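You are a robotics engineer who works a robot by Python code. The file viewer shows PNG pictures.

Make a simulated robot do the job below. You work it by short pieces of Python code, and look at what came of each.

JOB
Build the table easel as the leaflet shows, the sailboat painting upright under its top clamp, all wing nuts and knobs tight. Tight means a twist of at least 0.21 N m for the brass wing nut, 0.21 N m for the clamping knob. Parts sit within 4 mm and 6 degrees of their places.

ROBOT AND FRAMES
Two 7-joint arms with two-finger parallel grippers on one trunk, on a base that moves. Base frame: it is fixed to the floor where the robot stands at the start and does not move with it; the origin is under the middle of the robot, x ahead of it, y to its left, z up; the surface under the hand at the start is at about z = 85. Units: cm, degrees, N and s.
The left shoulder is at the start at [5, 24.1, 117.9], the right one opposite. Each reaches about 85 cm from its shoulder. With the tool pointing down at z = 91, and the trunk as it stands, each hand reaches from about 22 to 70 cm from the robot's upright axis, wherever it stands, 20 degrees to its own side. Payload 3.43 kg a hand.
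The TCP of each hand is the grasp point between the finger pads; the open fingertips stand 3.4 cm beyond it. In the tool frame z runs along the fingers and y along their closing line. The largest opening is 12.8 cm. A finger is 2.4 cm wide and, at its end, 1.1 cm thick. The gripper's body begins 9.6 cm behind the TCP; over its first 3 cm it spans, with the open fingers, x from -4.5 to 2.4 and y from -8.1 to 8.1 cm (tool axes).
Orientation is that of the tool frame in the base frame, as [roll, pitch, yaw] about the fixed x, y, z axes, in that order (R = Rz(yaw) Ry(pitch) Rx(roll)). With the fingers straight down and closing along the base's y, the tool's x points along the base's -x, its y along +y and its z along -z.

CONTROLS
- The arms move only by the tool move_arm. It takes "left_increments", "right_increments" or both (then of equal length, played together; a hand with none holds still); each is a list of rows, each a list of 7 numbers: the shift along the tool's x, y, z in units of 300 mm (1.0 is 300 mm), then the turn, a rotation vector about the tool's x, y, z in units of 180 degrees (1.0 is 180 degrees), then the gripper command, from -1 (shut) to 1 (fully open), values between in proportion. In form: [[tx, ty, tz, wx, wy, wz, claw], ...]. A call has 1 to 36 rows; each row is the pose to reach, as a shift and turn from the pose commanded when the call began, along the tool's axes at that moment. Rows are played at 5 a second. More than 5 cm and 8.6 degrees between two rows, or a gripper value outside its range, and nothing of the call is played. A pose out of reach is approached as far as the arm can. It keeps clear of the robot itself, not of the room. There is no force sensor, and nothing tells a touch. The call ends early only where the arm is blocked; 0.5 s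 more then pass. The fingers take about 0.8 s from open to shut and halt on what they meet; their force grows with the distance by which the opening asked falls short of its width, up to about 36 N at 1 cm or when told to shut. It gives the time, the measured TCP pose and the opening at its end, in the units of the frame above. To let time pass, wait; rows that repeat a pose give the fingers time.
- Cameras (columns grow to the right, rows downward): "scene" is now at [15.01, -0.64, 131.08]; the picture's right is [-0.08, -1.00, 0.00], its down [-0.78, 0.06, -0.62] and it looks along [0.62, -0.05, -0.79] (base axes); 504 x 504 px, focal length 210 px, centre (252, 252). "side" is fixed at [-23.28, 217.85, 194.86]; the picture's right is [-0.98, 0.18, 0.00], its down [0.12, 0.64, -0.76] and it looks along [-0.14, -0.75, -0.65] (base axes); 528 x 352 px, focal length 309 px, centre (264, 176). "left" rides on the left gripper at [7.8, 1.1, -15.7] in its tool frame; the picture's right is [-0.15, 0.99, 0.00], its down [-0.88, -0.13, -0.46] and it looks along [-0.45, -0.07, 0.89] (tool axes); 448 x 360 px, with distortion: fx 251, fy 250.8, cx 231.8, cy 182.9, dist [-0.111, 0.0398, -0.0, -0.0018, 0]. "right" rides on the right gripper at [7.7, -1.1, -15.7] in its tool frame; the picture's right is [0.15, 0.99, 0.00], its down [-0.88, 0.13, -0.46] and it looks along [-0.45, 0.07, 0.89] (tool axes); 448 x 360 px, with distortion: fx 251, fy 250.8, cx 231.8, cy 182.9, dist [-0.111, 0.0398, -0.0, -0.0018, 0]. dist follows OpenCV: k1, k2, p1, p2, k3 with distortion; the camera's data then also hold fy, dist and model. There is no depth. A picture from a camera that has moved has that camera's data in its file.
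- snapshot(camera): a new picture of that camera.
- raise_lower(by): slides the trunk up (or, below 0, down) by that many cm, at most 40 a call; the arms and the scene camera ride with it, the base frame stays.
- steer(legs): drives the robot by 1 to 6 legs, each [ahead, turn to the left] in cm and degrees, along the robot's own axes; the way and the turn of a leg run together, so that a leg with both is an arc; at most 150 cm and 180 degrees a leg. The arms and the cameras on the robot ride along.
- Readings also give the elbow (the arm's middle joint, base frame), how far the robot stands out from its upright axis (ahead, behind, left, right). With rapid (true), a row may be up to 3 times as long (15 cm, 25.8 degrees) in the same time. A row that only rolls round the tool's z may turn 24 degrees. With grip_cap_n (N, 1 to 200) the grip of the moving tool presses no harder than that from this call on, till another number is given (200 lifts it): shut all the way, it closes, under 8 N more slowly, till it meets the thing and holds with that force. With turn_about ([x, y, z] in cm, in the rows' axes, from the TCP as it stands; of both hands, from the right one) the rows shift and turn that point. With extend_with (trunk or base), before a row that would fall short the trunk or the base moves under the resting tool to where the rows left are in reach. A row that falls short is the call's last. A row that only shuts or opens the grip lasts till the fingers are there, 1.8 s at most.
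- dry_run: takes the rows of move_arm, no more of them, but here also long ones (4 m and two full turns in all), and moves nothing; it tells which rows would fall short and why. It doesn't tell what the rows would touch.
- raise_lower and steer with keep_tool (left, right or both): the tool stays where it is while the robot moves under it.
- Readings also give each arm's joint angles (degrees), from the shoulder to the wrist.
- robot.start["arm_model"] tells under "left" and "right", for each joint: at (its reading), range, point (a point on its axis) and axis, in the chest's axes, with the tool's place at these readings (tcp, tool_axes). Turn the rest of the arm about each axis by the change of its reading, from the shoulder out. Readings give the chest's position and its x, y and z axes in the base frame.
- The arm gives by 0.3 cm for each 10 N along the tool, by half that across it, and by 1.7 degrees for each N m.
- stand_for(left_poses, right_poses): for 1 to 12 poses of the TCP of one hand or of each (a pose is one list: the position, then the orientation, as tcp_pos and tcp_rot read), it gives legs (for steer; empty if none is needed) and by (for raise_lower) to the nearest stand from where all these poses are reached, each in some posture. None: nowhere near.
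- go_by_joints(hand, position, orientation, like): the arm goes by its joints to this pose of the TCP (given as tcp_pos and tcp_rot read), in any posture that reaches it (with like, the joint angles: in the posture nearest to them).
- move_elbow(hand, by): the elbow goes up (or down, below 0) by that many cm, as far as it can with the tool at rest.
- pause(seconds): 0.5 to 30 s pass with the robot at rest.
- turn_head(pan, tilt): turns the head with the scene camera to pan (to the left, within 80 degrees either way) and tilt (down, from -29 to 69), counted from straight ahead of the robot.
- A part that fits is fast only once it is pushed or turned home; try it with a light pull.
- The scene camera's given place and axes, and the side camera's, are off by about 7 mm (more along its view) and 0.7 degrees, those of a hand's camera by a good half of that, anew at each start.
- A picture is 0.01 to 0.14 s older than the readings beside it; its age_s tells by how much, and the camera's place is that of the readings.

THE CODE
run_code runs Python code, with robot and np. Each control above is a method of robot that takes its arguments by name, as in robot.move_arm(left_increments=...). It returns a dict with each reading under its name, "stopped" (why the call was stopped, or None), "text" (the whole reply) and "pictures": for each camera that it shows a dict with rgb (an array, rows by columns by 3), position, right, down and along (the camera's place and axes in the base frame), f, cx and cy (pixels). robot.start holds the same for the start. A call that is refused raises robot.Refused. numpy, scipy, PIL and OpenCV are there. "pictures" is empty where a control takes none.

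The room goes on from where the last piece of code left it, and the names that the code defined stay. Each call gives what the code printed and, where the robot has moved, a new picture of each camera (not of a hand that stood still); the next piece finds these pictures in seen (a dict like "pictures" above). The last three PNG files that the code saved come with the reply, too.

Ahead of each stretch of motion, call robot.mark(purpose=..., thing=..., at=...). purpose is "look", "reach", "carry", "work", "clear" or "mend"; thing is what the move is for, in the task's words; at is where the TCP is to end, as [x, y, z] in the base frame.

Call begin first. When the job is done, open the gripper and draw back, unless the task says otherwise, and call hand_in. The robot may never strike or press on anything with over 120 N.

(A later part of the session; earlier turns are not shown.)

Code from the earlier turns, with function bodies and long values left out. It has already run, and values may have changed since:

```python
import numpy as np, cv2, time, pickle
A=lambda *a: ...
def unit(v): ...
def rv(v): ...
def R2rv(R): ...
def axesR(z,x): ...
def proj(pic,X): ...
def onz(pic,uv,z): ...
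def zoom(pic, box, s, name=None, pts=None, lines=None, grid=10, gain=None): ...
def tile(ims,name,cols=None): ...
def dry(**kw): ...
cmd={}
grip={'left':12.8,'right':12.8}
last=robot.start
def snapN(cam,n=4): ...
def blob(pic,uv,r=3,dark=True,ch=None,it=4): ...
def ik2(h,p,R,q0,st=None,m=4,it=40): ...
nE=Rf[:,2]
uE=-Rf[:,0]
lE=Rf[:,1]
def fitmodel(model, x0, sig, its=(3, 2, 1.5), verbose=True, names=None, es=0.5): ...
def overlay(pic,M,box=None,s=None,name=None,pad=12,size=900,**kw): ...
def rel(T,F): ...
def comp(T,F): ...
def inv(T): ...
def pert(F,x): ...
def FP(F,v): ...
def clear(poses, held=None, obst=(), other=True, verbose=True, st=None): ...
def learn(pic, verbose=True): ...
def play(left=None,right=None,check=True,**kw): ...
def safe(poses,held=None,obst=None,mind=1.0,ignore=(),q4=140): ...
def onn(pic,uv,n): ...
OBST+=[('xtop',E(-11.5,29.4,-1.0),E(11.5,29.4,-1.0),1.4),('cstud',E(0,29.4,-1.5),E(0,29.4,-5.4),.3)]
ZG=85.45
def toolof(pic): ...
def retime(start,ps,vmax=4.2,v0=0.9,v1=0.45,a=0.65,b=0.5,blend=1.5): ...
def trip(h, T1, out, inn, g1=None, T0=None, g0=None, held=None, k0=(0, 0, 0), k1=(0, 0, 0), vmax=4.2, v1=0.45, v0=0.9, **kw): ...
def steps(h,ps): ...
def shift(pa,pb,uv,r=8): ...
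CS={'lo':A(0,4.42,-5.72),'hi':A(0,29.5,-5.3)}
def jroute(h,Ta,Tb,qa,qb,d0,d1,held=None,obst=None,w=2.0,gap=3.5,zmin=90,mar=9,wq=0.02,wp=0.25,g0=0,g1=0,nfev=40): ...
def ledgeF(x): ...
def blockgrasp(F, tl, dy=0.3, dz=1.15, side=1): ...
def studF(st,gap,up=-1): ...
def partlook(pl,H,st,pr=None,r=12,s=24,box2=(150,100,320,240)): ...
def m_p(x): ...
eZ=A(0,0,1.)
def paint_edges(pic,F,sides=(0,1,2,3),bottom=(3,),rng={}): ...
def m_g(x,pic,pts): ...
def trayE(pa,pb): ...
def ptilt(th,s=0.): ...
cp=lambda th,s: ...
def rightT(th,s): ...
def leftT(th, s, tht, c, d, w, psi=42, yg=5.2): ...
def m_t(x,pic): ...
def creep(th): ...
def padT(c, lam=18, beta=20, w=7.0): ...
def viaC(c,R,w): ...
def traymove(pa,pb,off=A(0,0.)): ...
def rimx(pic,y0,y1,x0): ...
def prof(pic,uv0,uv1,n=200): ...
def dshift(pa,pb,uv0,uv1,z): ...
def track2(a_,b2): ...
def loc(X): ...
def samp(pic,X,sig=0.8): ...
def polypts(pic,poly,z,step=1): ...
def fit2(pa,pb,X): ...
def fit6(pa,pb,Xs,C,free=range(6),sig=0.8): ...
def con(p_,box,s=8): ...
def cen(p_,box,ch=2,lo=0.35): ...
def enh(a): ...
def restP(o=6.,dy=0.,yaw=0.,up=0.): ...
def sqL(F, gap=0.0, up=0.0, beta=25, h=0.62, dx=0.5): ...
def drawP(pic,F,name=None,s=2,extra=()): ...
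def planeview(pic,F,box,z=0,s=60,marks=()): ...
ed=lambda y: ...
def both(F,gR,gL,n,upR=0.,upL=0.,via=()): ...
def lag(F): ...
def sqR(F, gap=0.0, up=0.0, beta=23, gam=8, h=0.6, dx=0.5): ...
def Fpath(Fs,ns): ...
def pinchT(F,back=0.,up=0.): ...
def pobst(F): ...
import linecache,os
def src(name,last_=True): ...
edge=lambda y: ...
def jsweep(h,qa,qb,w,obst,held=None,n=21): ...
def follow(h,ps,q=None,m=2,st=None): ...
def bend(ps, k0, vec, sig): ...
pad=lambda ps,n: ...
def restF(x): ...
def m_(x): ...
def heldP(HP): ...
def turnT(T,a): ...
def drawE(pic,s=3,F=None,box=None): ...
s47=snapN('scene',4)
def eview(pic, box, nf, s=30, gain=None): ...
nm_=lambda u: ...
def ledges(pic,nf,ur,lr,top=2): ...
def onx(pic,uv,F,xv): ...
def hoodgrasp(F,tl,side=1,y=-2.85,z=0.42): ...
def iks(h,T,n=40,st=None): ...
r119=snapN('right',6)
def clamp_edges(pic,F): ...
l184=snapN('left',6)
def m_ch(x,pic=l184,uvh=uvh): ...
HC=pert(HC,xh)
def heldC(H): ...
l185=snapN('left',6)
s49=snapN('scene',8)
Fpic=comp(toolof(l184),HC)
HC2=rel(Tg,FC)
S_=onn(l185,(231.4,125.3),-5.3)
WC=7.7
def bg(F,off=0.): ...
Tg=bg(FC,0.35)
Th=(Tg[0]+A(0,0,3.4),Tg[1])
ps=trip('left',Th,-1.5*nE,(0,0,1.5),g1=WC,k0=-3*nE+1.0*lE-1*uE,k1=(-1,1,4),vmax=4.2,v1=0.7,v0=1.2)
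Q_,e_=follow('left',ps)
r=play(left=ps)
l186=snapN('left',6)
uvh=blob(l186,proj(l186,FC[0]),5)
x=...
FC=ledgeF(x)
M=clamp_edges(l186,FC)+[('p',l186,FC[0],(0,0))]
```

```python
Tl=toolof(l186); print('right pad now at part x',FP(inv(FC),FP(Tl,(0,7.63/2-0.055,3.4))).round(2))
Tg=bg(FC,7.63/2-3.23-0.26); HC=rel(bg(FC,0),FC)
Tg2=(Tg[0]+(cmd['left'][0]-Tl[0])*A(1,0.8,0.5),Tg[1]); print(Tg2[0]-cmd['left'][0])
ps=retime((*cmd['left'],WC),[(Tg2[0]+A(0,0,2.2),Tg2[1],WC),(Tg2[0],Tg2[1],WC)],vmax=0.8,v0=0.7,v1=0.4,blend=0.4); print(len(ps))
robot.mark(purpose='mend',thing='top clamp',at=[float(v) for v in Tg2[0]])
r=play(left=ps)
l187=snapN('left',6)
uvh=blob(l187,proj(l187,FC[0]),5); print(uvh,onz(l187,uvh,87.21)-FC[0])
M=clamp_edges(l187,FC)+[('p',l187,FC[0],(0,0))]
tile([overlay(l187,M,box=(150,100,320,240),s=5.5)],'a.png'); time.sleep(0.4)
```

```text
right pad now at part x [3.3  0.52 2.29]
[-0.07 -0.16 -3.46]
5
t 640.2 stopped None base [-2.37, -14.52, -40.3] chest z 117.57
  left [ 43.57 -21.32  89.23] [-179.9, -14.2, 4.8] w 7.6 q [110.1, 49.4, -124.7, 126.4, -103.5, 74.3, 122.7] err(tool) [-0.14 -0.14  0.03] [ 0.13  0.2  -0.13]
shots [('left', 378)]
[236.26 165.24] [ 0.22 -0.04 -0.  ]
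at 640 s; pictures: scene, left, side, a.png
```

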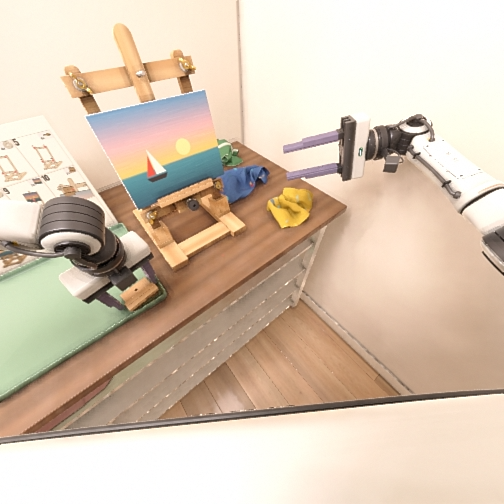

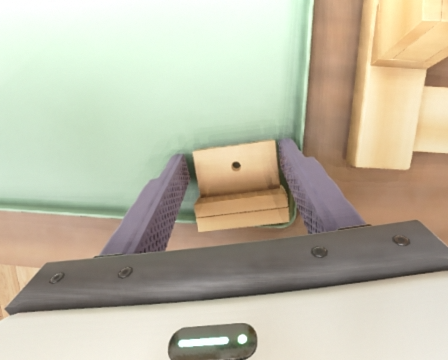

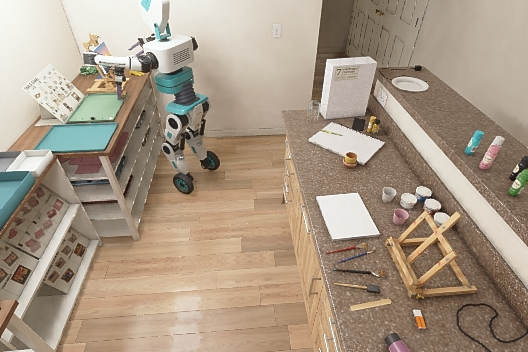

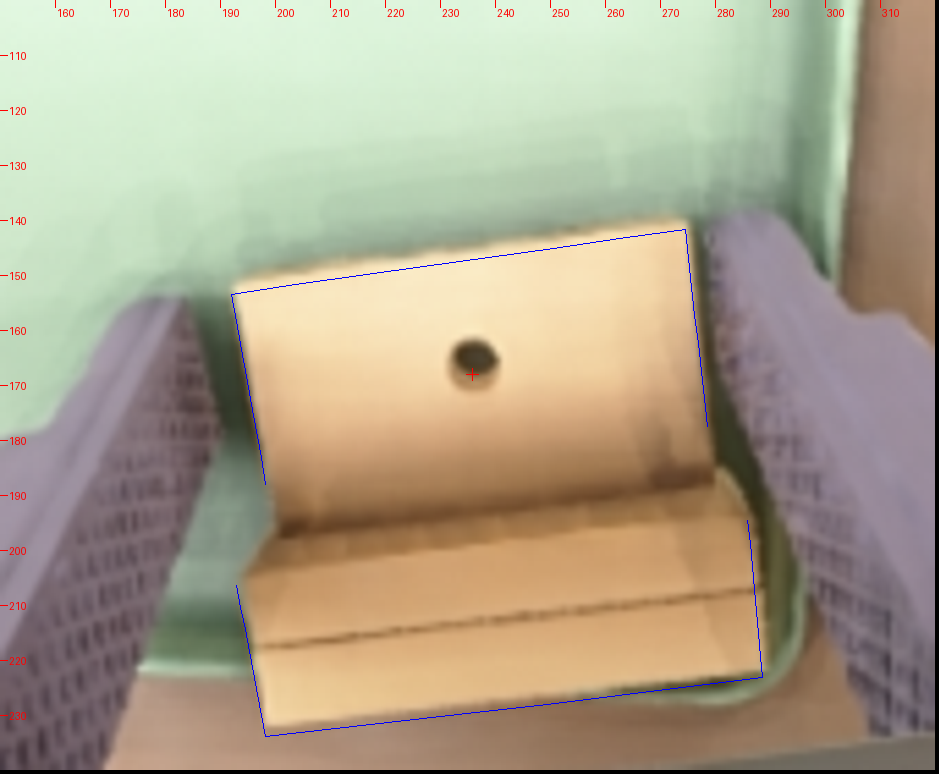

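```python
p,R=cmd['left']
robot.mark(purpose='mend',thing='top clamp',at=[float(v) for v in p+eZ*2.5])
r=play(left=[(p,R,0)],grip_cap_n=200)
l188=snapN('left',3)
r=play(left=retime((p,R,0.),[(p+A(0.2,0.2,2.8),R,0.)],vmax=1.3,v0=0.6,v1=0.9))
l189=snapN('left',6)
F=comp(toolof(l189),HC); uvh=blob(l189,proj(l189,F[0]),6); print(uvh,shift(l188,l189,(232,165),8))
M=clamp_edges(l189,F)+[('p',l189,F[0],(0,0))]
tile([zoom(l188,(170,120,300,240),4),overlay(l189,M,box=(170,120,300,240),s=4)],'a.png'); time.sleep(0.4)
```

```text
t 641.5 stopped None base [-2.37, -14.52, -40.3] chest z 117.57
  left [ 43.57 -21.33  89.23] [180.0, -14.2, 4.8] w 6.32 q [110.1, 49.5, -124.7, 126.4, -103.5, 74.3, 122.7] err(tool) [-0.14 -0.13  0.02] [ 0.03  0.2  -0.13]
shots [('left', 379)]
t 643.3 stopped None base [-2.37, -14.52, -40.3] chest z 117.57
  left [ 43.82 -21.11  91.94] [-179.9, -14.2, 4.8] w 6.32 q [113.4, 51.3, -122.6, 127.3, -99.5, 77.2, 120.1] err(tool) [-0.11 -0.14  0.12] [ 0.13  0.2  -0.13]
shots [('left', 380)]
[233.14 166.59] [ 0.1  -0.18]
at 643 s; pictures: scene, left, side, a.png
```

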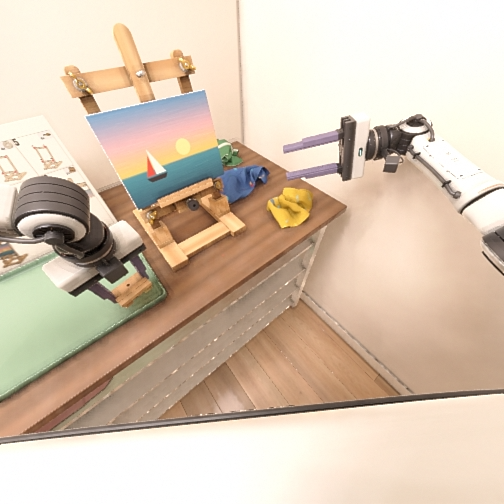

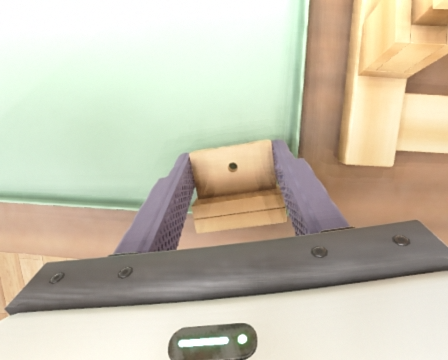

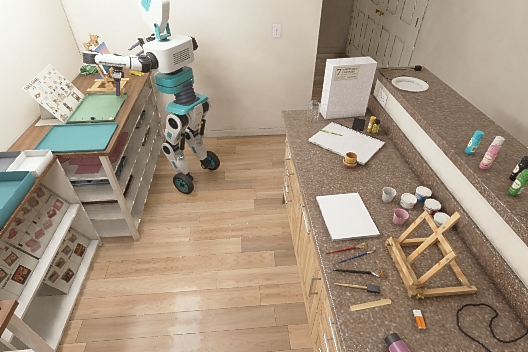

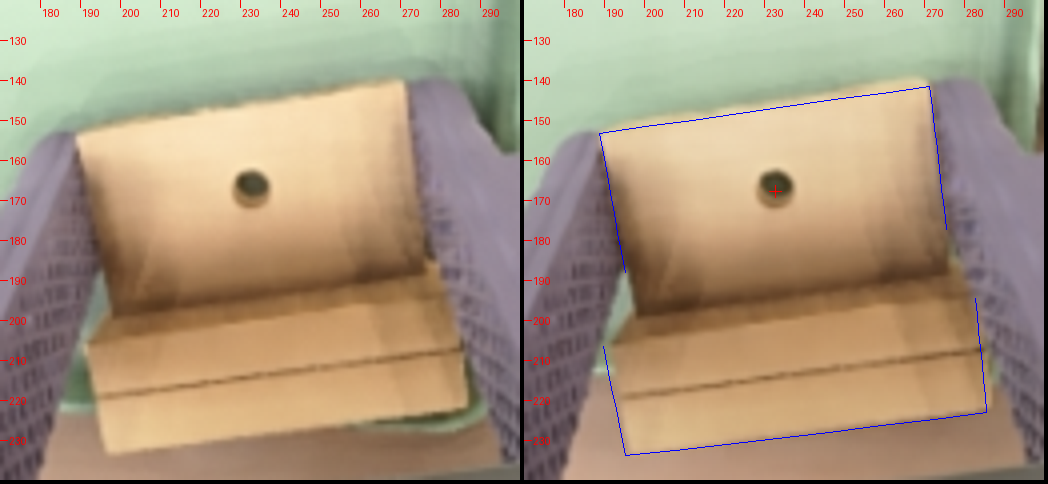

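```python
uvh=A(232.8,167.3)
xh=fitmodel(lambda x:[clamp_edges(l189,comp(toolof(l189),pert(HC,x)))[k] for k in(0,3,4)]+[('p',l189,comp(toolof(l189),pert(HC,x))[0],uvh,0.2)],np.zeros(6),[.2,.2,.08,.3,.3,.5],its=(2,1.5),names='x y z rx ry rz'.split())
HC=pert(HC,xh); print(HC[0].round(2))
CS['hi']=A(-0.05,29.44,-5.3)
T1=comp(studF('hi',1.85,1),inv(HC))
ps=trip('left',T1,(0,0,1.5),-2.0*nE,held=heldC(HC),k0=(-1,1,4),k1=-3*nE+1.0*lE-1*uE,vmax=3.8,v1=0.5,v0=1.2)
Q_,e_=follow('left',ps); print(len(ps),steps('left',ps),Q_[:,5].max().round(0),Q_[-1].round(0))
safe({'left':ps[1:-4]},{'left':heldC(HC)},OBST,1.0)
robot.mark(purpose='carry',thing='top clamp',at=[float(v) for v in T1[0]])
r=play(left=ps)
l190=snapN('left',6); r121=snapN('right',6); learn(l190)
F=partlook(l190,HC,'hi',r121)
tile([zoom(l190,(0,0,448,270),2.2,grid=20)],'b.png'); time.sleep(0.3)
```

```text
fit x=0.03(0.02) y=0.12(0.02) z=0.11(0.05) rx=0.03(0.30) ry=-0.00(0.30) rz=0.50(0.32)
  res 380e:0.3 380e:-0.1 380e:0.9 380p:0.1,-0.6
[-0.01 -0.02  2.05]
route cost 1.6 [ 0. -0.  0.  2. -2.  1. -0. -0.  0. -2. -3.  2.]
17 (np.float64(3.6490850158871), np.float64(6.855201615903092)) 105.0 [ 132.   -1. -129.   99. -128.  102.  125.]
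rows 12 ik {'left': 0} closest [((2.4, 11), ('left', 'held', 'cstud')), ((3.2, 11), ('left', 'finger', 'cstud')), ((4.2, 10), ('left', 'held', 'paint')), ((4.6, 11), ('left', 'held', 'mast')), ((5.0, 10), ('left', 'finger', 'paint')), ((5.3, 11), ('left', 'finger', 'mast'))]
   left q end [ 134.    1. -124.  105. -123.  105.  126.] min [ 117.    1. -124.  105. -123.   80.  119.] max [ 134.   51. -114.  129.  -95.  105.  128.]
t 647.2 stopped None base [-2.37, -14.52, -40.3] chest z 117.62
  left [ 49.95 -43.29 122.04] [-14.4, -88.1, -171.5] w 0.01 q [131.8, -0.5, -128.8, 99.4, -128.3, 102.5, 125.0] err(tool) [-0.27 -0.15 -0.07] [ 0.25 -0.13 -0.01]
shots [('left', 381)]
shots [('right', 382)]
learn [-0.02 -0.   -0.08  0.08  0.01  0.05] err now [-0.04  0.02 -0.14] [ 0.07 -0.04  0.05]
hole in E [-0.03 29.21 -7.16] rot [-0.06  0.15 -0.09] err (array([-0.04,  0.02, -0.14]), array([ 0.07, -0.04,  0.05]))
at 647 s; pictures: scene, left, side, a.png, b.png
```

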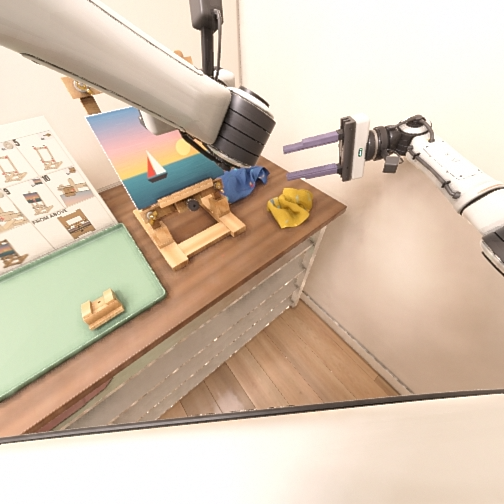

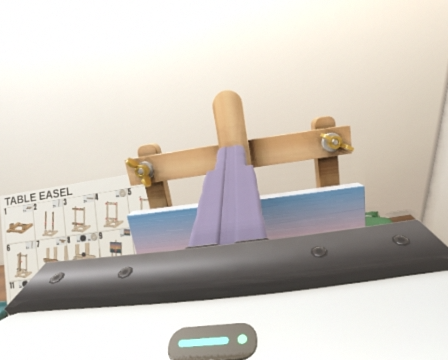

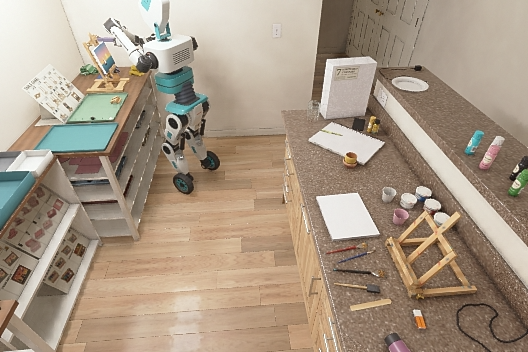

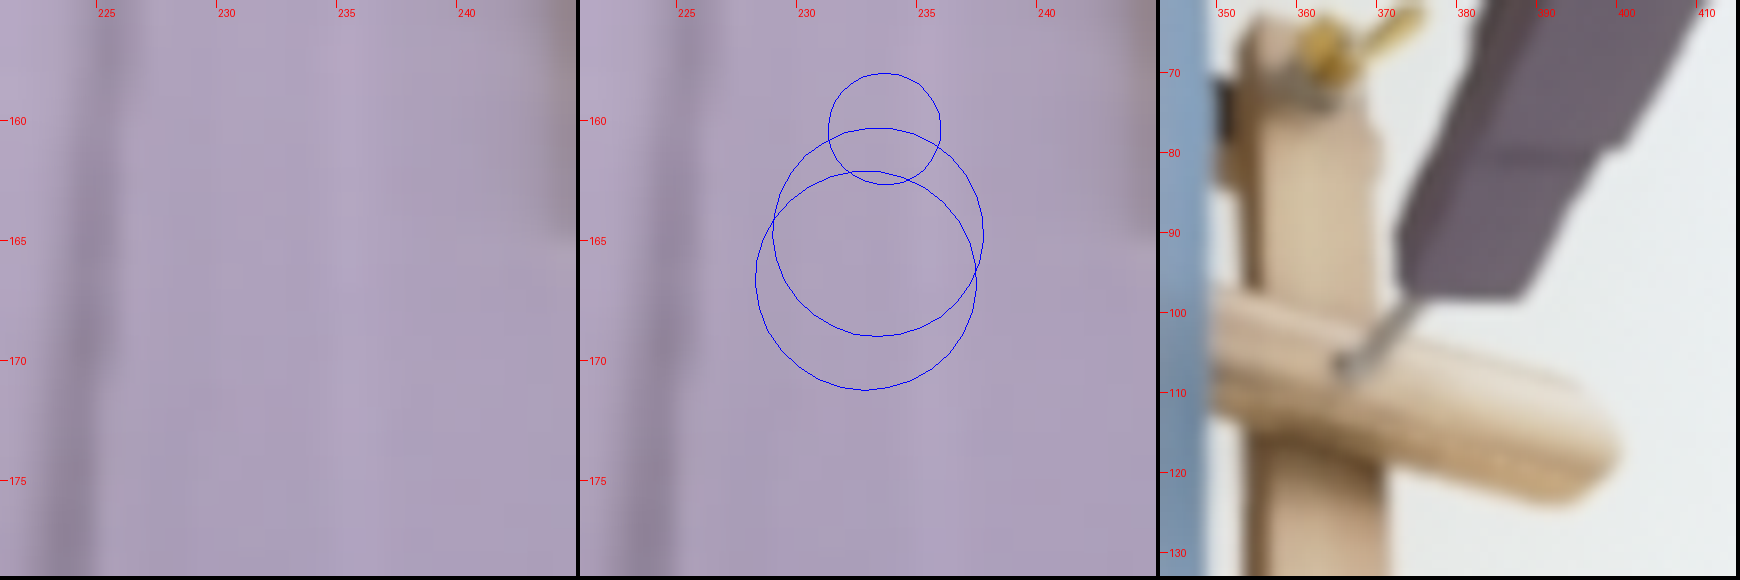

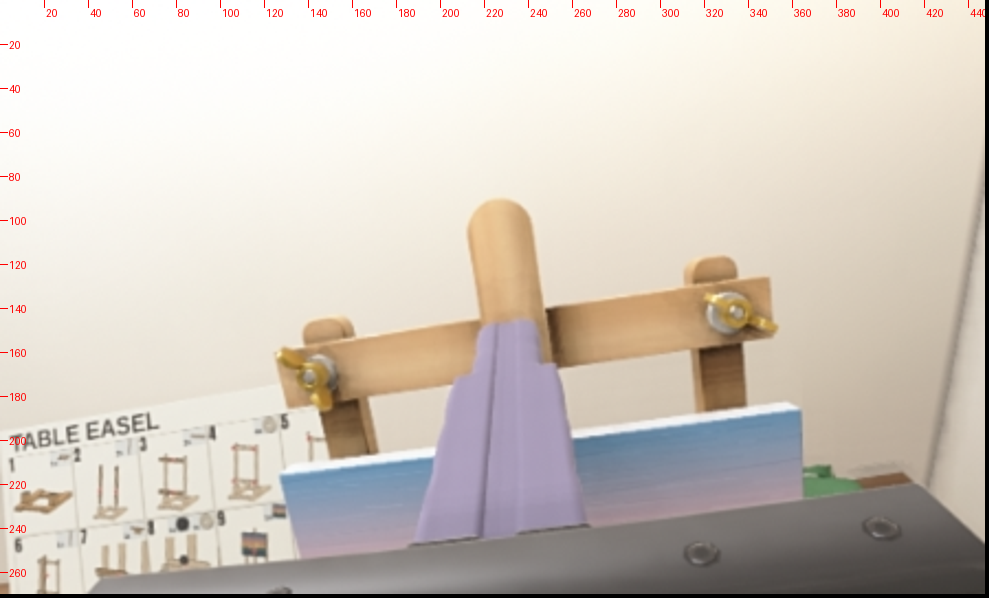

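```python
s50=snapN('scene',10)
tile([zoom(s50,(70,275,140,340),10),zoom(r121,(150,0,330,60),3.9)],'a.png',cols=1)
print([(k[0].round(1).tolist(),float(k[2])) for k in ps[:8]])
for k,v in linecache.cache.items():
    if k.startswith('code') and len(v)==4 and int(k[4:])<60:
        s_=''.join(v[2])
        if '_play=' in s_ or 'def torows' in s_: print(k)
print(*src('torows')); 
for k,s_ in src('play',False): print(k,s_)
print('tray corner',shift(s47,s50,(163,293),8),'easel',shift(s47,s50,(178,262),8),shift(r119,r121,(368,155),8),'painting',shift(r119,r121,(286,57),9))
time.sleep(0.4)
```

```text
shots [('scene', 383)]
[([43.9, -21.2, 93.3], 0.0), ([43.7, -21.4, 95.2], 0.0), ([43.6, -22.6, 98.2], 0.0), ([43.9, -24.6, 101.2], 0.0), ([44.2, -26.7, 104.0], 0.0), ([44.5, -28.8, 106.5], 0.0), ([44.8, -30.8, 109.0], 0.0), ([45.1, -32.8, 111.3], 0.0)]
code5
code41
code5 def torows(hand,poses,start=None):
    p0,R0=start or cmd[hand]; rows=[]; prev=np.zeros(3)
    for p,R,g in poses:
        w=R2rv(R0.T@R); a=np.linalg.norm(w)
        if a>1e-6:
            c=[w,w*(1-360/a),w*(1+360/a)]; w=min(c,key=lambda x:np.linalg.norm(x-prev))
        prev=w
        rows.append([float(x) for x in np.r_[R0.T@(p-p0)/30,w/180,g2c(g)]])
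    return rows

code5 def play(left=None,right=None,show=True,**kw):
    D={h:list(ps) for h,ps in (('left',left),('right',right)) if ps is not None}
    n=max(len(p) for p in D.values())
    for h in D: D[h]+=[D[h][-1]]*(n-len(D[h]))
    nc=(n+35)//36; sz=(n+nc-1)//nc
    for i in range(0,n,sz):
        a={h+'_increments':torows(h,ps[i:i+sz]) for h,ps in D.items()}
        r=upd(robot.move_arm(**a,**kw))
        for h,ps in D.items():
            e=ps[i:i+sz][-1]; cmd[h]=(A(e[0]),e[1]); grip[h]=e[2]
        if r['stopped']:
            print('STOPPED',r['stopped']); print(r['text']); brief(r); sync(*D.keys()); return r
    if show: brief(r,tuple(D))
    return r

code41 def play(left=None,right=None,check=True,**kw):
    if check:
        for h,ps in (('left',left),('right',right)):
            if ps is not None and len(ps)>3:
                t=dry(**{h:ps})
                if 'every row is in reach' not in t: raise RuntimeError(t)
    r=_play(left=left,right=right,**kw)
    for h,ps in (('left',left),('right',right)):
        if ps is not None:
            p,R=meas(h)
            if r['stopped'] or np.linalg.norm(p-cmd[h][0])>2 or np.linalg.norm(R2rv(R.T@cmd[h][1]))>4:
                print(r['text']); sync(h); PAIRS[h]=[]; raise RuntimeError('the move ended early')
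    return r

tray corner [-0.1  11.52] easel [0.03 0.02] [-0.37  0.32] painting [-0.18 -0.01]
at 647 s; pictures: a.png
```

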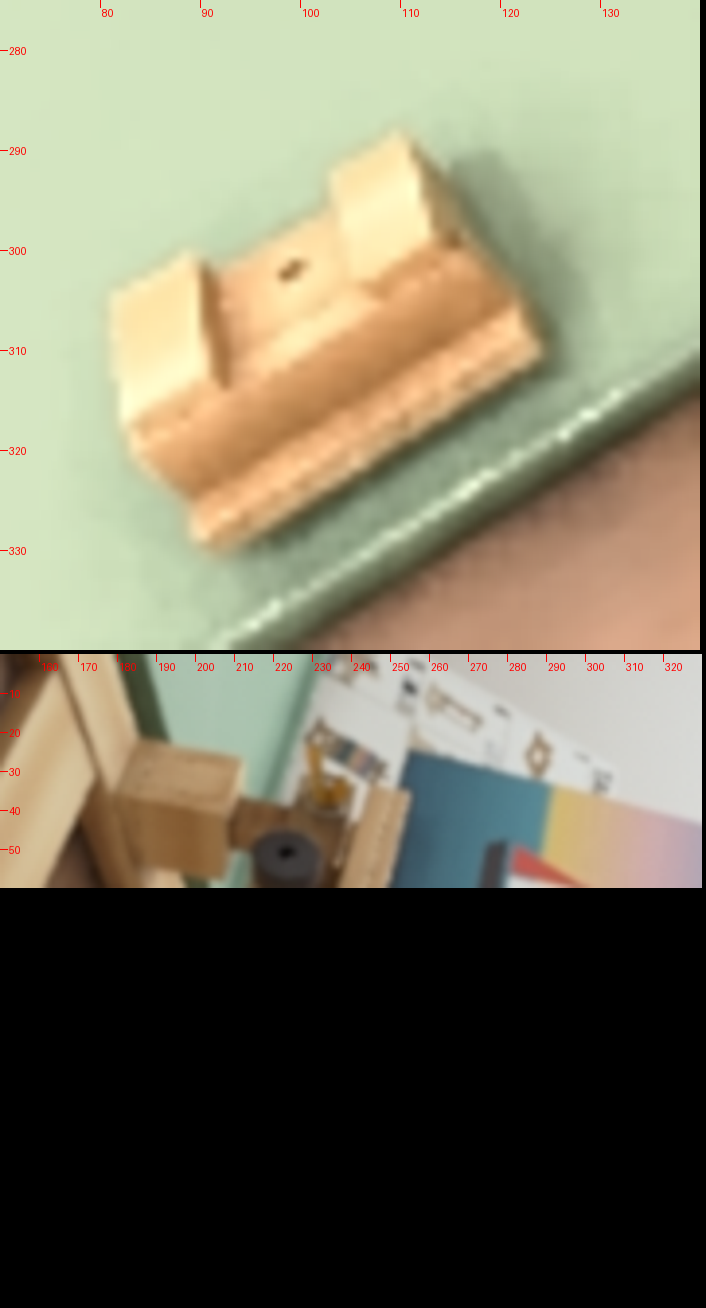

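```python
def downF(x):
    # on its face, resting on the hood's edge and the plate's free edge
    t=np.degrees(np.arctan2(1.47,3.86)); R=rv([0,0,x[2]])@rv([0,t,0])@np.column_stack([A(0,1,0),A(1,0,0),A(0,0,-1)]); p=A(x[0],x[1],0); p[2]=ZG-(R@A(0,1.62,0))[2]; return p,R
def clamp_wire(F):
    L=[]
    for (x0,x1,y0,y1,z0,z1) in((-3.23,3.23,-2.24,1.62,-1.23,0),(-3.23,-1.48,-1.6,1.62,-1.89,-1.23),(1.48,3.23,-1.6,1.62,-1.89,-1.23),(-3.52,3.52,-3.34,-2.24,-1.23,1.47),(-3.52,3.52,-4.52,-3.34,0.8,1.47)):
        V=lambda i:FP(F,((x0,x1)[i&1],(y0,y1)[i>>1&1],(z0,z1)[i>>2]))
        L+=[(V(i),V(i|b)) for i in range(8) for b in(1,2,4) if not i&b]
    return L
def m_dn(x):
    F=downF(x); P=lambda *v:FP(F,v)
    return [('p',s50,P(0,0,-1.23),(99.2,301.8),0.5),('p',s50,P(3.23,1.62,-1.89),(81,304.3),0.6),('p',s50,P(-3.23,1.62,-1.89),(110.3,288),0.6),('p',s50,P(3.52,-4.52,1.47),(91.3,330.5),0.8),('p',s50,P(-3.52,-4.52,1.47),(124.7,310.3),0.8)]
x=fitmodel(m_dn,[44.5,-12.7,0],[2,2,15],its=(1,),names=['x','y','yaw']); FD=downF(x); print(FD[0])
zoom(s50,(70,275,140,340),12,'a.png',lines=[proj(s50,np.array(l)) for l in clamp_wire(FD)]); time.sleep(0.3)
```

```text
fit x=47.07(0.10) y=-14.16(0.06) yaw=-4.70(1.01)
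  res 383p:-0.4,-0.3 383p:0.2,0.4 383p:0.5,-0.1 383p:-0.0,0.4 383p:-0.1,-0.2
[ 47.07 -14.16  86.03]
at 647 s; pictures: a.png
```

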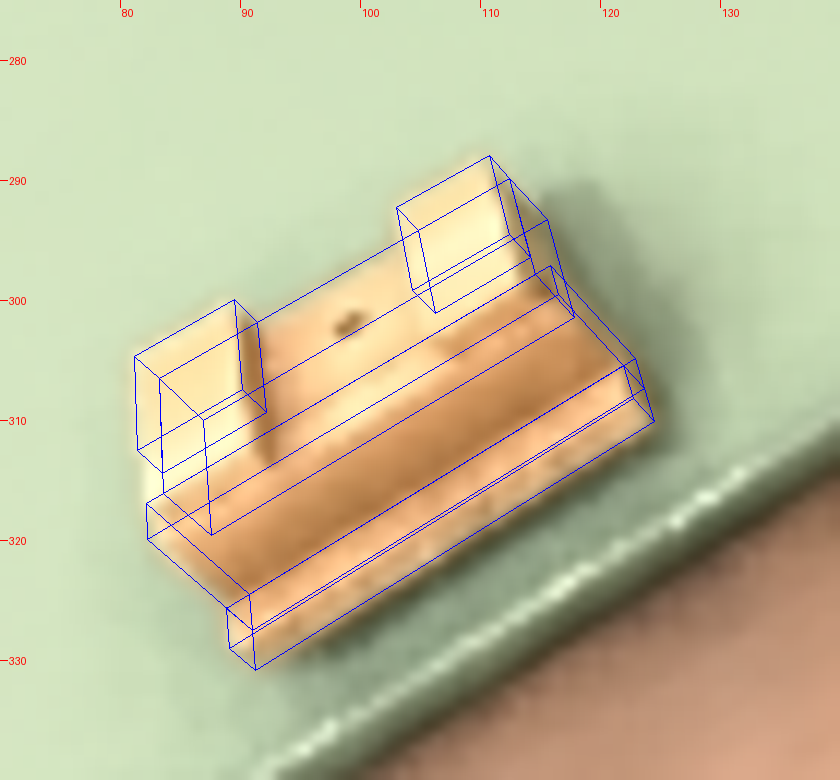

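```python
def backgrasp(F,a=14,y=-0.25,z=-0.15):
    s,c=np.sin(np.radians(a)),np.cos(np.radians(a)); R=F[1]@axesR(A(0,-s,c),A(0,c,s)); return FP(F,(0,y,z))-3.4*R[:,2]+0.055*R[:,1],R
Tg=backgrasp(FD); HB=rel(Tg,FD); print(Tg[0],Tg[1][:,2],'lowest tip',min(FP(Tg,(sx*1.2,0,3.4))[2] for sx in(-1,1))-ZG,'cam',FP(Tg,(8,1,-17)))
def standF(xy,az,back=0.,up=0.):
    # upright on its lip's end; its front looks along az; leaning back by 'back'
    R=rv([0,0,az])@rv([0,-back,0])@np.column_stack([A(0,1,0),A(0,0,1),A(1,0,0)]); low=min((R@A(0,y,z))[2] for y,z in((-4.52,0.8),(-4.52,1.47),(-3.34,-1.23)))
    return A(xy[0],xy[1],ZG-low+up),R
q0=ik2('left',*Tg,[110,50,-124,110,-103,90,122],it=100); print(q0)
for xy in((52,-12),(56,-12),(58,-15)):
  for az in(-15,-35,-55,-75):
    Fs=standF(xy,az,0); T=comp(Fs,inv(HB)); d=R2rv(T[1]@Tg[1].T); P_=[(Tg[0]+(T[0]-Tg[0])*s+eZ*2*np.sin(np.pi*s),rv(d*s)@Tg[1],0) for s in np.linspace(0,1,20)]
    Q_,e_=follow('left',P_,q0[0]); print(xy,az,round(np.linalg.norm(d)),T[1][:,2].round(2),Q_[-1].round(0),e_.max(),'q4',Q_[:,3].max().round(0),'q6',Q_[:,5].min().round(0))
```

```text
[ 48.82 -14.36  89.05] [-0.57  0.05 -0.82] lowest tip 0.12001545138372194 cam [ 64.97 -16.69  98.43]
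(array([  98.08,   58.01, -119.47,   81.06,  -53.46,   89.7 ,   50.55]), 0.01, array([ 46.87,   8.05, 119.18]))
(52, -12) -15 111 [ 0.94 -0.25 -0.24] [  98.   43. -145.  142. -162.  113.  146.] 6.76 q4 142.0 q6 76.0
(52, -12) -35 114 [ 0.79 -0.56 -0.24] [ 115.  144. -145.  141. -162.   15.   33.] 4.61 q4 142.0 q6 15.0
(52, -12) -55 118 [ 0.56 -0.79 -0.24] [  96.  118. -145.  127. -106.  -23.  -19.] 0.03 q4 140.0 q6 -23.0
(52, -12) -75 125 [ 0.25 -0.94 -0.24] [ 136.  143. -142.  111.  -55.   49.  -82.] 0.02 q4 128.0 q6 32.0
(56, -12) -15 111 [ 0.94 -0.25 -0.24] [ 101.   46. -145.  142. -162.  113.  143.] 7.28 q4 142.0 q6 75.0
(56, -12) -35 114 [ 0.79 -0.56 -0.24] [ 119.  138. -145.  135. -162.   16.   37.] 4.29 q4 142.0 q6 16.0
(56, -12) -55 118 [ 0.56 -0.79 -0.24] [ 103.  116. -145.  121. -112.  -19.   -8.] 0.02 q4 134.0 q6 -19.0
(56, -12) -75 125 [ 0.25 -0.94 -0.24] [ 141.  137. -145.  104.  -52.   49.  -83.] 0.02 q4 123.0 q6 32.0
(58, -15) -15 111 [ 0.94 -0.25 -0.24] [  98.   40. -145.  131. -162.  110.  145.] 6.03 q4 141.0 q6 74.0
(58, -15) -35 114 [ 0.79 -0.56 -0.24] [ 121.  127. -145.  133. -162.   20.   45.] 5.68 q4 140.0 q6 20.0
(58, -15) -55 118 [ 0.56 -0.79 -0.24] [ 115.  118. -145.  121. -162.   -4.   44.] 2.14 q4 132.0 q6 -4.0
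(58, -15) -75 125 [ 0.25 -0.94 -0.24] [ 107.  101. -145.  102.   22.   34. -138.] 0.02 q4 121.0 q6 26.0
at 647 s; pictures: none, as the robot has not moved
```

```python
for xy in((50,-14),(55,-14)):
  for az in(-80,-100,-120):
    T=comp(standF(xy,az,-4),inv(HB)); print(xy,az,T[1][:,2].round(2),round(np.linalg.norm(R2rv(T[1]@Tg[1].T))),iks('left',T,10))
print(iks('left',Tg,10))
```

```text
(50, -14) -80 [ 0.17 -0.94 -0.31] 124 {(-1, -1): (23, [41.0, 104.0, -93.0, 115.0, -141.0, -38.0, 23.0], [34.0, 26.0, 122.0]), (1, 1): (23, [81.0, 108.0, -124.0, 115.0, 17.0, 32.0, -138.0], [30.0, 28.0, 118.0]), (-1, 1): (22, [-44.0, 40.0, 37.0, 114.0, 120.0, -50.0, 104.0], [19.0, 26.0, 100.0])}
(50, -14) -100 [-0.17 -0.94 -0.31] 133 {(-1, -1): (23, [-38.0, 112.0, -26.0, 96.0, -141.0, -64.0, 26.0], [42.0, 17.0, 125.0]), (1, 1): (23, [77.0, 96.0, -116.0, 96.0, 2.0, 55.0, -126.0], [36.0, 25.0, 117.0]), (-1, 1): (23, [-38.0, 61.0, 26.0, 96.0, 141.0, -64.0, 85.0], [29.0, 26.0, 105.0])}
(50, -14) -120 [-0.48 -0.82 -0.31] 143 {(1, -1): (23, [57.0, 82.0, -90.0, 76.0, -10.0, 78.0, -121.0], [40.0, 20.0, 114.0]), (-1, 1): (23, [-2.0, 67.0, -5.0, 76.0, 141.0, -87.0, 78.0], [36.0, 21.0, 105.0])}
(55, -14) -80 [ 0.17 -0.94 -0.31] 124 {(-1, -1): (23, [18.0, 101.0, -68.0, 105.0, -141.0, -42.0, 30.0], [36.0, 24.0, 122.0]), (1, 1): (23, [81.0, 102.0, -121.0, 105.0, 16.0, 36.0, -133.0], [33.0, 27.0, 117.0]), (-1, 1): (23, [-43.0, 53.0, 32.0, 105.0, 133.0, -45.0, 96.0], [25.0, 27.0, 104.0])}
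(55, -14) -100 [-0.17 -0.94 -0.31] 133 {(-1, -1): (16, [-49.0, 108.0, -9.0, 84.0, -148.0, -67.0, 37.0], [42.0, 18.0, 122.0]), (1, 1): (23, [57.0, 90.0, -94.0, 84.0, 3.0, 61.0, -123.0], [38.0, 23.0, 116.0]), (-1, 1): (23, [-21.0, 64.0, 15.0, 84.0, 141.0, -70.0, 85.0], [33.0, 24.0, 105.0])}
(55, -14) -120 [-0.48 -0.82 -0.31] 143 {(1, -1): (23, [48.0, 73.0, -73.0, 58.0, -16.0, 88.0, -116.0], [42.0, 17.0, 111.0]), (-1, 1): (21, [22.0, 66.0, -26.0, 58.0, 142.0, -94.0, 75.0], [40.0, 17.0, 106.0])}
{(1, -1): (23, [93.0, 59.0, -112.0, 81.0, -57.0, 92.0, 52.0], [47.0, 9.0, 118.0]), (-1, 1): (23, [93.0, 59.0, -112.0, 81.0, 123.0, -92.0, -128.0], [47.0, 9.0, 118.0]), (-1, -1): (12, [102.0, -11.0, 127.0, 81.0, -124.0, -92.0, 159.0], [37.0, -23.0, 123.0]), (1, 1): (14, [105.0, -9.0, 131.0, 81.0, 52.0, 89.0, -19.0], [38.0, -22.0, 124.0])}
at 647 s; pictures: none, as the robot has not moved
```

```python
Tg=backgrasp(FD,a=18,y=-0.35,z=-0.2); HB=rel(Tg,FD); Th=(Tg[0]-Tg[1][:,2]*3.2+eZ*1.0,Tg[1]); print(Tg[1][:,2],min(FP(Tg,(sx*1.2,0,3.4))[2] for sx in(-1,1))-ZG)
ps=trip('left',Th,-2.0*nE,(0,0,0),g1=8.3,k0=-4*nE+2.0*lE,k1=(0,2,4),vmax=4.2,v1=0.7,v0=1.2)
Q_,e_=follow('left',ps); print(len(ps),steps('left',ps),Q_[:,5].max().round(0),Q_[:,3].max().round(0),Q_[-1].round(0))
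safe({'left':ps[2:]},None,OBST,2.0)
robot.mark(purpose='mend',thing='top clamp',at=[float(v) for v in Th[0]])
r=play(left=ps)
l191=snapN('left',8)
tile([zoom(l191,(170,100,300,230),4.5),zoom(l191,(170,100,300,230),4.5,lines=[proj(l191,np.array(l)) for l in clamp_wire(FD)])],'a.png'); time.sleep(0.3)
```

```text
[-0.63  0.05 -0.78] 0.13530523477417944
route cost 1.0 [ 1. -1.  0. -0. -0.  0. -2. -2. -0. -0. -0. -0.]
22 (np.float64(2.6212323927874444), np.float64(7.573982938879764)) 105.0 118.0 [  99.   55. -118.   71.  -50.   99.   47.]
rows 20 ik {'left': 0.02} closest [((3.7, 0), ('left', 'finger', 'cstud')), ((3.7, 7), ('left', 'finger', 'paint')), ((4.1, 19), ('left', 'finger', 'table')), ((5.7, 0), ('left', 'finger', 'mast')), ((6.0, 2), ('left', 'finger', 'nutTL')), ((6.0, 11), ('left', 'cam', 'xtop'))]
   left q end [  99.   55. -118.   71.  -49.   99.   47.] min [  99.    3. -122.   71. -121.   88.   47.] max [ 136.   60. -111.  118.  -49.  105.  125.]
t 651.9 stopped None base [-2.37, -14.52, -40.3] chest z 117.6
  left [ 50.83 -14.52  92.48] [179.7, 38.9, -5.0] w 8.3 q [98.7, 54.9, -117.7, 71.8, -49.5, 98.5, 46.9] err(tool) [-0.09 -0.    0.07] [-0.11 -0.05  0.23]
shots [('left', 384)]
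at 652 s; pictures: scene, left, side, a.png
```

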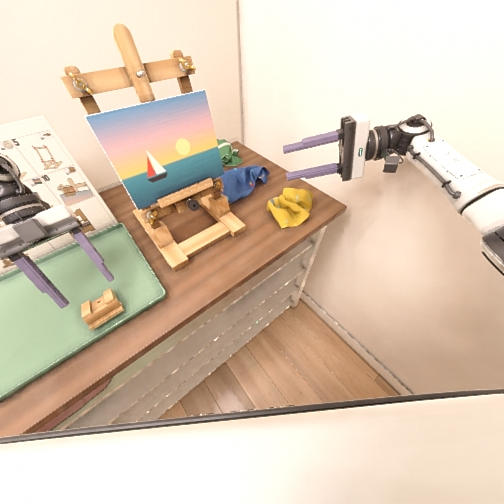

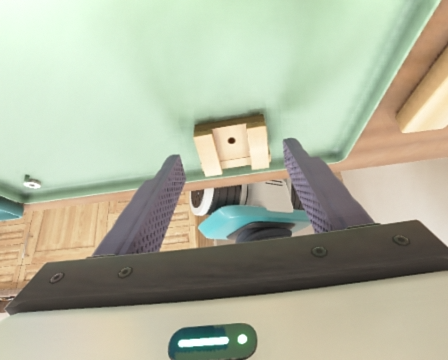

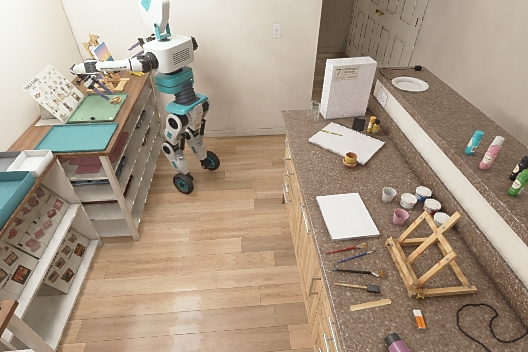

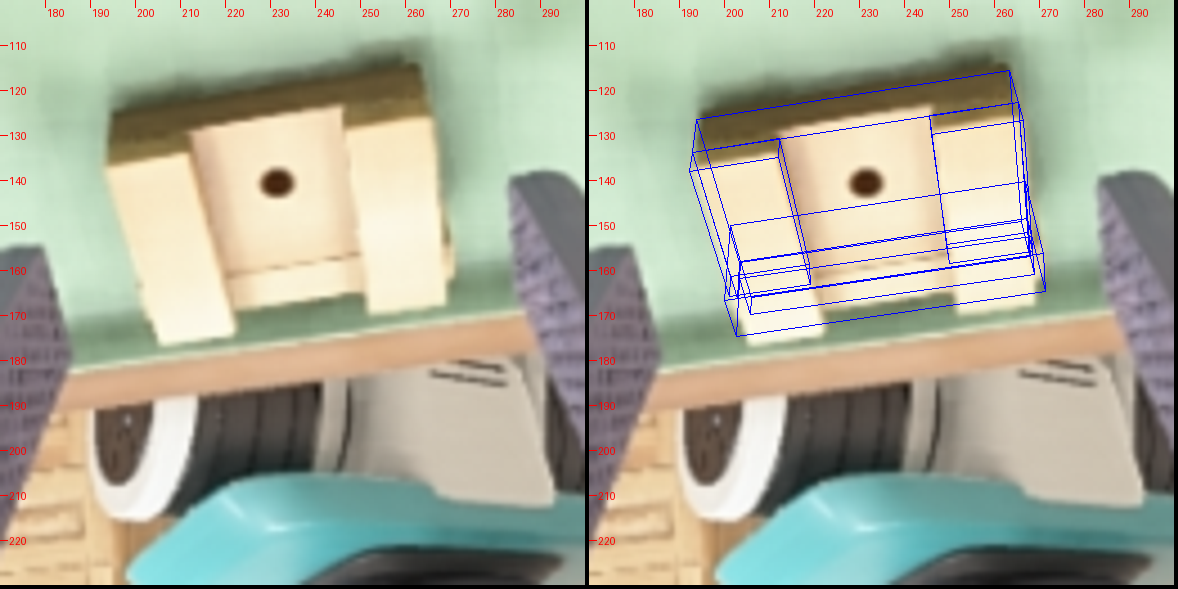

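```python
def m_dn(x):
    F=downF(x); F=(F[0]+eZ*x[3],F[1]); P=lambda *v:FP(F,v)
    return [('p',l191,P(*X),uv,0.5) for X,uv in(((3.23,1.62,-1.89),(193.7,136.5)),((-3.23,1.62,-1.89),(265.7,125.5)),((3.23,1.62,0),(194.7,125)),((-3.23,1.62,0),(263,114)),((0,0,-1.23),(231.3,140.6)),((3.23,-3.34,-1.89),(205,176.5)),((-3.23,-3.34,-1.89),(269,167.5)))]
x=fitmodel(m_dn,[47.07,-14.16,-4.7,0],[1,1,5,0.1],its=(1,),names=['x','y','yaw','z']); FD=downF(x)
dT=cmd['left'][0]-toolof(l191)[0]; print(dT.round(2))
Tg=backgrasp(FD,a=18,y=-0.4,z=-0.22); HB=rel(Tg,FD); Tg=(Tg[0]+dT*0.6,Tg[1])
ps=retime((*cmd['left'],8.3),[(Tg[0]-Tg[1][:,2]*2.2+eZ*0.2,Tg[1],8.1),(Tg[0],Tg[1],7.9)],vmax=1.4,v0=0.8,v1=0.45,blend=0.6)
# the flip, planned and tested before the grip
Tl=(Tg[0]+eZ*2.5,Tg[1]); FS=standF((51,-13),-120,-2,0.15); Te=comp(FS,inv(HB)); Teh=(Te[0]+eZ*1.2,Te[1])
mid=jroute('left',Tl,Teh,A(last['left_joint angles']),A(57,82,-90,76,-10,78,-121),(0,0,0.6),(0,0,0.6),held=heldC(HB),w=6.4,gap=4,zmin=87.3,nfev=40)
flip=retime(Tl+(0.,),mid+[Te+(0.,)],vmax=3.6,v0=0.8,v1=0.45); print(len(flip),steps('left',flip))
Q_,e_=follow('left',ps+[Tl+(0.,)]+flip); print(Q_[::3].round(0),e_.max())
print([round(min(min(a[2],b[2]) for a,b in clamp_wire(comp(k[:2],HB)))-ZG,1) for k in flip])
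clear({'left':flip},None,OBST); print(dry(left=ps+[Tl+(0.,)]+flip))
```

```text
fit x=46.86(0.12) y=-14.14(0.03) yaw=-4.84(0.48) z=-0.34(0.08)
  res 384p:-0.8,-0.2 384p:0.3,-0.4 384p:-0.3,-0.1 384p:0.0,0.2 384p:0.3,0.7 384p:0.4,0.1 384p:-0.1,0.1
[-0.02  0.    0.07]
jroute cost 105 length 79 q mid [ 90.  85. -98.  97. -54.  76. -15.]
27 (np.float64(2.339257264644112), np.float64(6.518132066455944))
[[  98.   55. -118.   72.  -50.   98.   47.]
 [  96.   56. -119.   76.  -50.   93.   48.]
 [  99.   58. -118.   79.  -50.   95.   49.]
 [ 101.   63. -116.   84.  -53.   92.   40.]
 [ 102.   70. -113.   90.  -57.   86.   24.]
 [ 102.   78. -110.   94.  -57.   81.    6.]
 [ 100.   85. -109.   97.  -53.   75.  -16.]
 [  98.   90. -109.   95.  -44.   70.  -42.]
 [  95.   91. -113.   90.  -32.   70.  -71.]
 [  91.   87. -117.   82.  -18.   74. -102.]
 [  85.   83. -120.   75.   -8.   79. -121.]] 0.02
[np.float64(2.5), np.float64(2.5), np.float64(2.5), np.float64(2.3), np.float64(2.2), np.float64(2.1), np.float64(2.0), np.float64(1.9), np.float64(1.7), np.float64(1.5), np.float64(1.4), np.float64(1.2), np.float64(1.2), np.float64(1.2), np.float64(1.3), np.float64(1.4), np.float64(1.4), np.float64(1.5), np.float64(1.5), np.float64(1.5), np.float64(1.5), np.float64(1.5), np.float64(1.5), np.float64(1.4), np.float64(1.1), np.float64(0.6), np.float64(0.2)]
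rows 27 ik {'left': 0.02} closest [((3.2, 0), ('left', 'finger', 'table')), ((4.9, 26), ('left', 'body', 'table')), ((7.7, 26), ('left', 'flange', 'table')), ((9.0, 26), ('left', 'wrist', 'table')), ((9.5, 0), ('left', 'body', 'xlow')), ((9.5, 26), ('left', 'fore', 'table'))]
   left q end [  84.   82. -120.   74.   -6.   79. -123.] min [  84.   58. -120.   74.  -57.   70. -123.] max [ 102.   91. -109.   97.   -6.   95.   49.]
every row is in reach
at 652 s; pictures: scene, side
```

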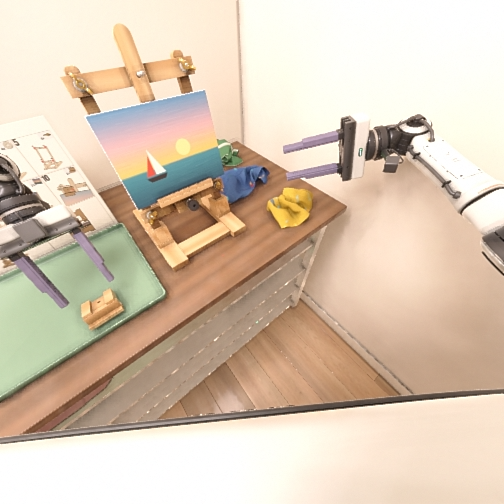

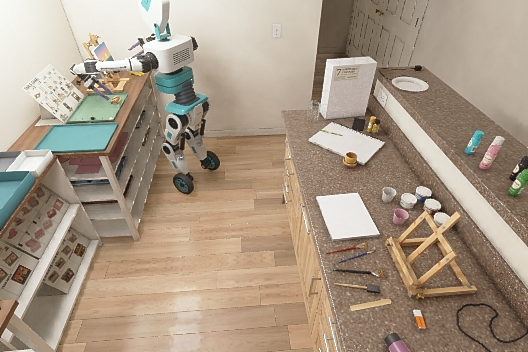

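```python
x=fitmodel(m_dn,[47.07,-14.16,-4.7,0],[1,1,5,0.02],its=(1,),names=['x','y','yaw','z']); FD=downF(x)
Tg=backgrasp(FD,a=18,y=-0.4,z=-0.22); HB=rel(Tg,FD); Tg=(Tg[0]+dT*0.6,Tg[1])
ps=retime((*cmd['left'],8.3),[(Tg[0]-Tg[1][:,2]*2.2+eZ*0.2,Tg[1],8.1),(Tg[0],Tg[1],7.9)],vmax=1.4,v0=0.8,v1=0.45,blend=0.6)
robot.mark(purpose='mend',thing='top clamp',at=[float(v) for v in Tg[0]])
r=play(left=ps+[Tg+(0.,)],check=False,grip_cap_n=15)
l192=snapN('left',4)
r=play(left=retime(Tg+(0.,),[Tl+(0.,)],vmax=1.1,v0=0.6,v1=0.8),check=False)
l193=snapN('left',4)
print(shift(l192,l193,(232,150),8),shift(l192,l193,(200,180),8),shift(l192,l193,(262,170),8))
F=comp(toolof(l193),HB)
tile([zoom(l192,(170,100,300,230),4),zoom(l193,(170,100,300,230),4,lines=[proj(l193,np.array(l)) for l in clamp_wire(F)])],'a.png'); time.sleep(0.3)
```

```text
fit x=47.29(0.06) y=-14.18(0.03) yaw=-4.71(0.55) z=-0.02(0.04)
  res 384p:-1.9,0.1 384p:0.9,-0.5 384p:-1.4,-0.1 384p:0.5,-0.1 384p:0.1,1.0 384p:-0.2,1.1 384p:0.5,0.9
t 654.5 stopped None base [-2.37, -14.52, -40.3] chest z 117.6
  left [ 48.95 -14.21  89.07] [179.9, 38.9, -4.8] w 6.35 q [95.3, 56.0, -118.1, 75.8, -50.6, 93.3, 47.7] err(tool) [-0.13 -0.16  0.1 ] [-0.04 -0.05  0.07]
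shots [('left', 385)]
t 655.7 stopped None base [-2.37, -14.52, -40.3] chest z 117.6
  left [ 48.55 -14.22  91.66] [179.8, 38.9, -5.1] w 6.35 q [98.2, 57.6, -117.1, 78.6, -50.6, 95.5, 50.3] err(tool) [-0.16 -0.11  0.01] [-0.03 -0.05  0.21]
shots [('left', 386)]
[-16.55   1.23] [-0.23 -0.86] [-0.53 -4.17]
at 656 s; pictures: scene, left, side, a.png
```

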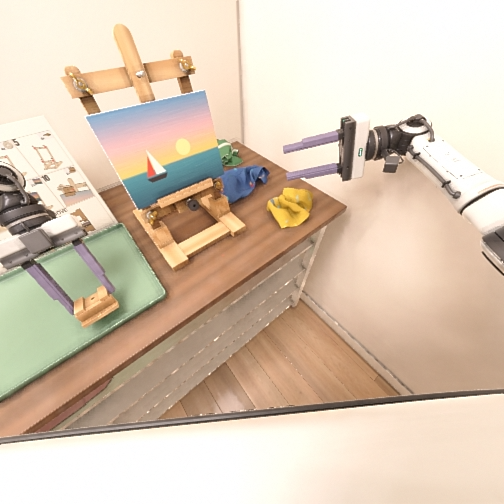

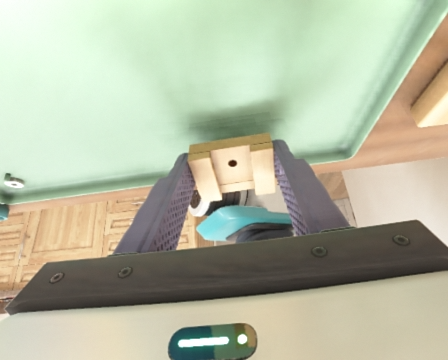

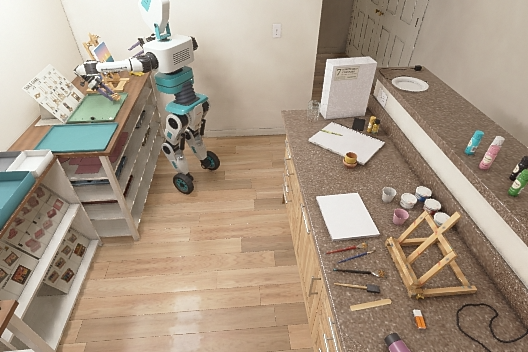

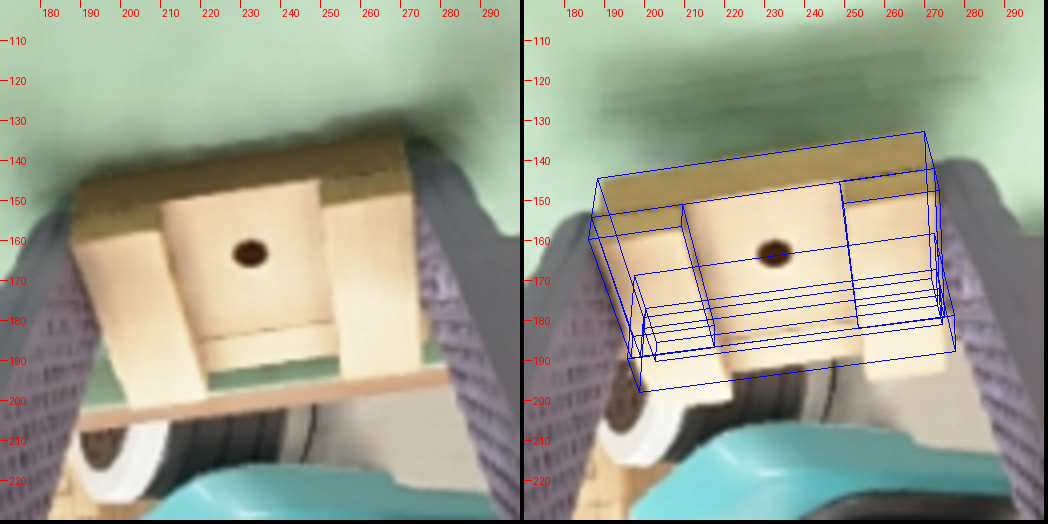

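```python
Te=comp(FS,inv(HB))
flip=retime(cmd['left']+(0.,),mid[:-1]+[(Te[0]+eZ*1.2,Te[1],0.),Te+(0.,)],vmax=3.6,v0=0.8,v1=0.45); print(len(flip),steps('left',flip))
assert steps('left',flip)[1]<8.4
robot.mark(purpose='mend',thing='top clamp',at=[float(v) for v in Te[0]])
r=play(left=flip,check=False)
l194=snapN('left',4); s51=snapN('scene',4)
print(blob(l193,(232.5,163),4),blob(l194,(232.5,163),4))
F=comp(toolof(l194),HB)
tile([zoom(l194,(170,100,300,230),4),zoom(s51,(60,240,150,330),5.8,lines=[proj(s51,np.array(l)) for l in clamp_wire(F)])],'a.png'); time.sleep(0.3)
```

```text
27 (np.float64(0.5402800921112884), np.float64(6.518132066455944))
t 661.5 stopped None base [-2.37, -14.52, -40.3] chest z 117.87
  left [52.7  -9.9  90.86] [-179.9, -69.7, -120.0] w 6.35 q [81.1, 81.7, -117.4, 73.4, -6.9, 79.1, -123.4] err(tool) [-0.11  0.02 -0.07] [ 0.1 -0.3  0. ]
shots [('left', 387)]
shots [('scene', 388)]
[232.74 163.45] [232.85 162.44]
at 662 s; pictures: scene, left, side, a.png
```

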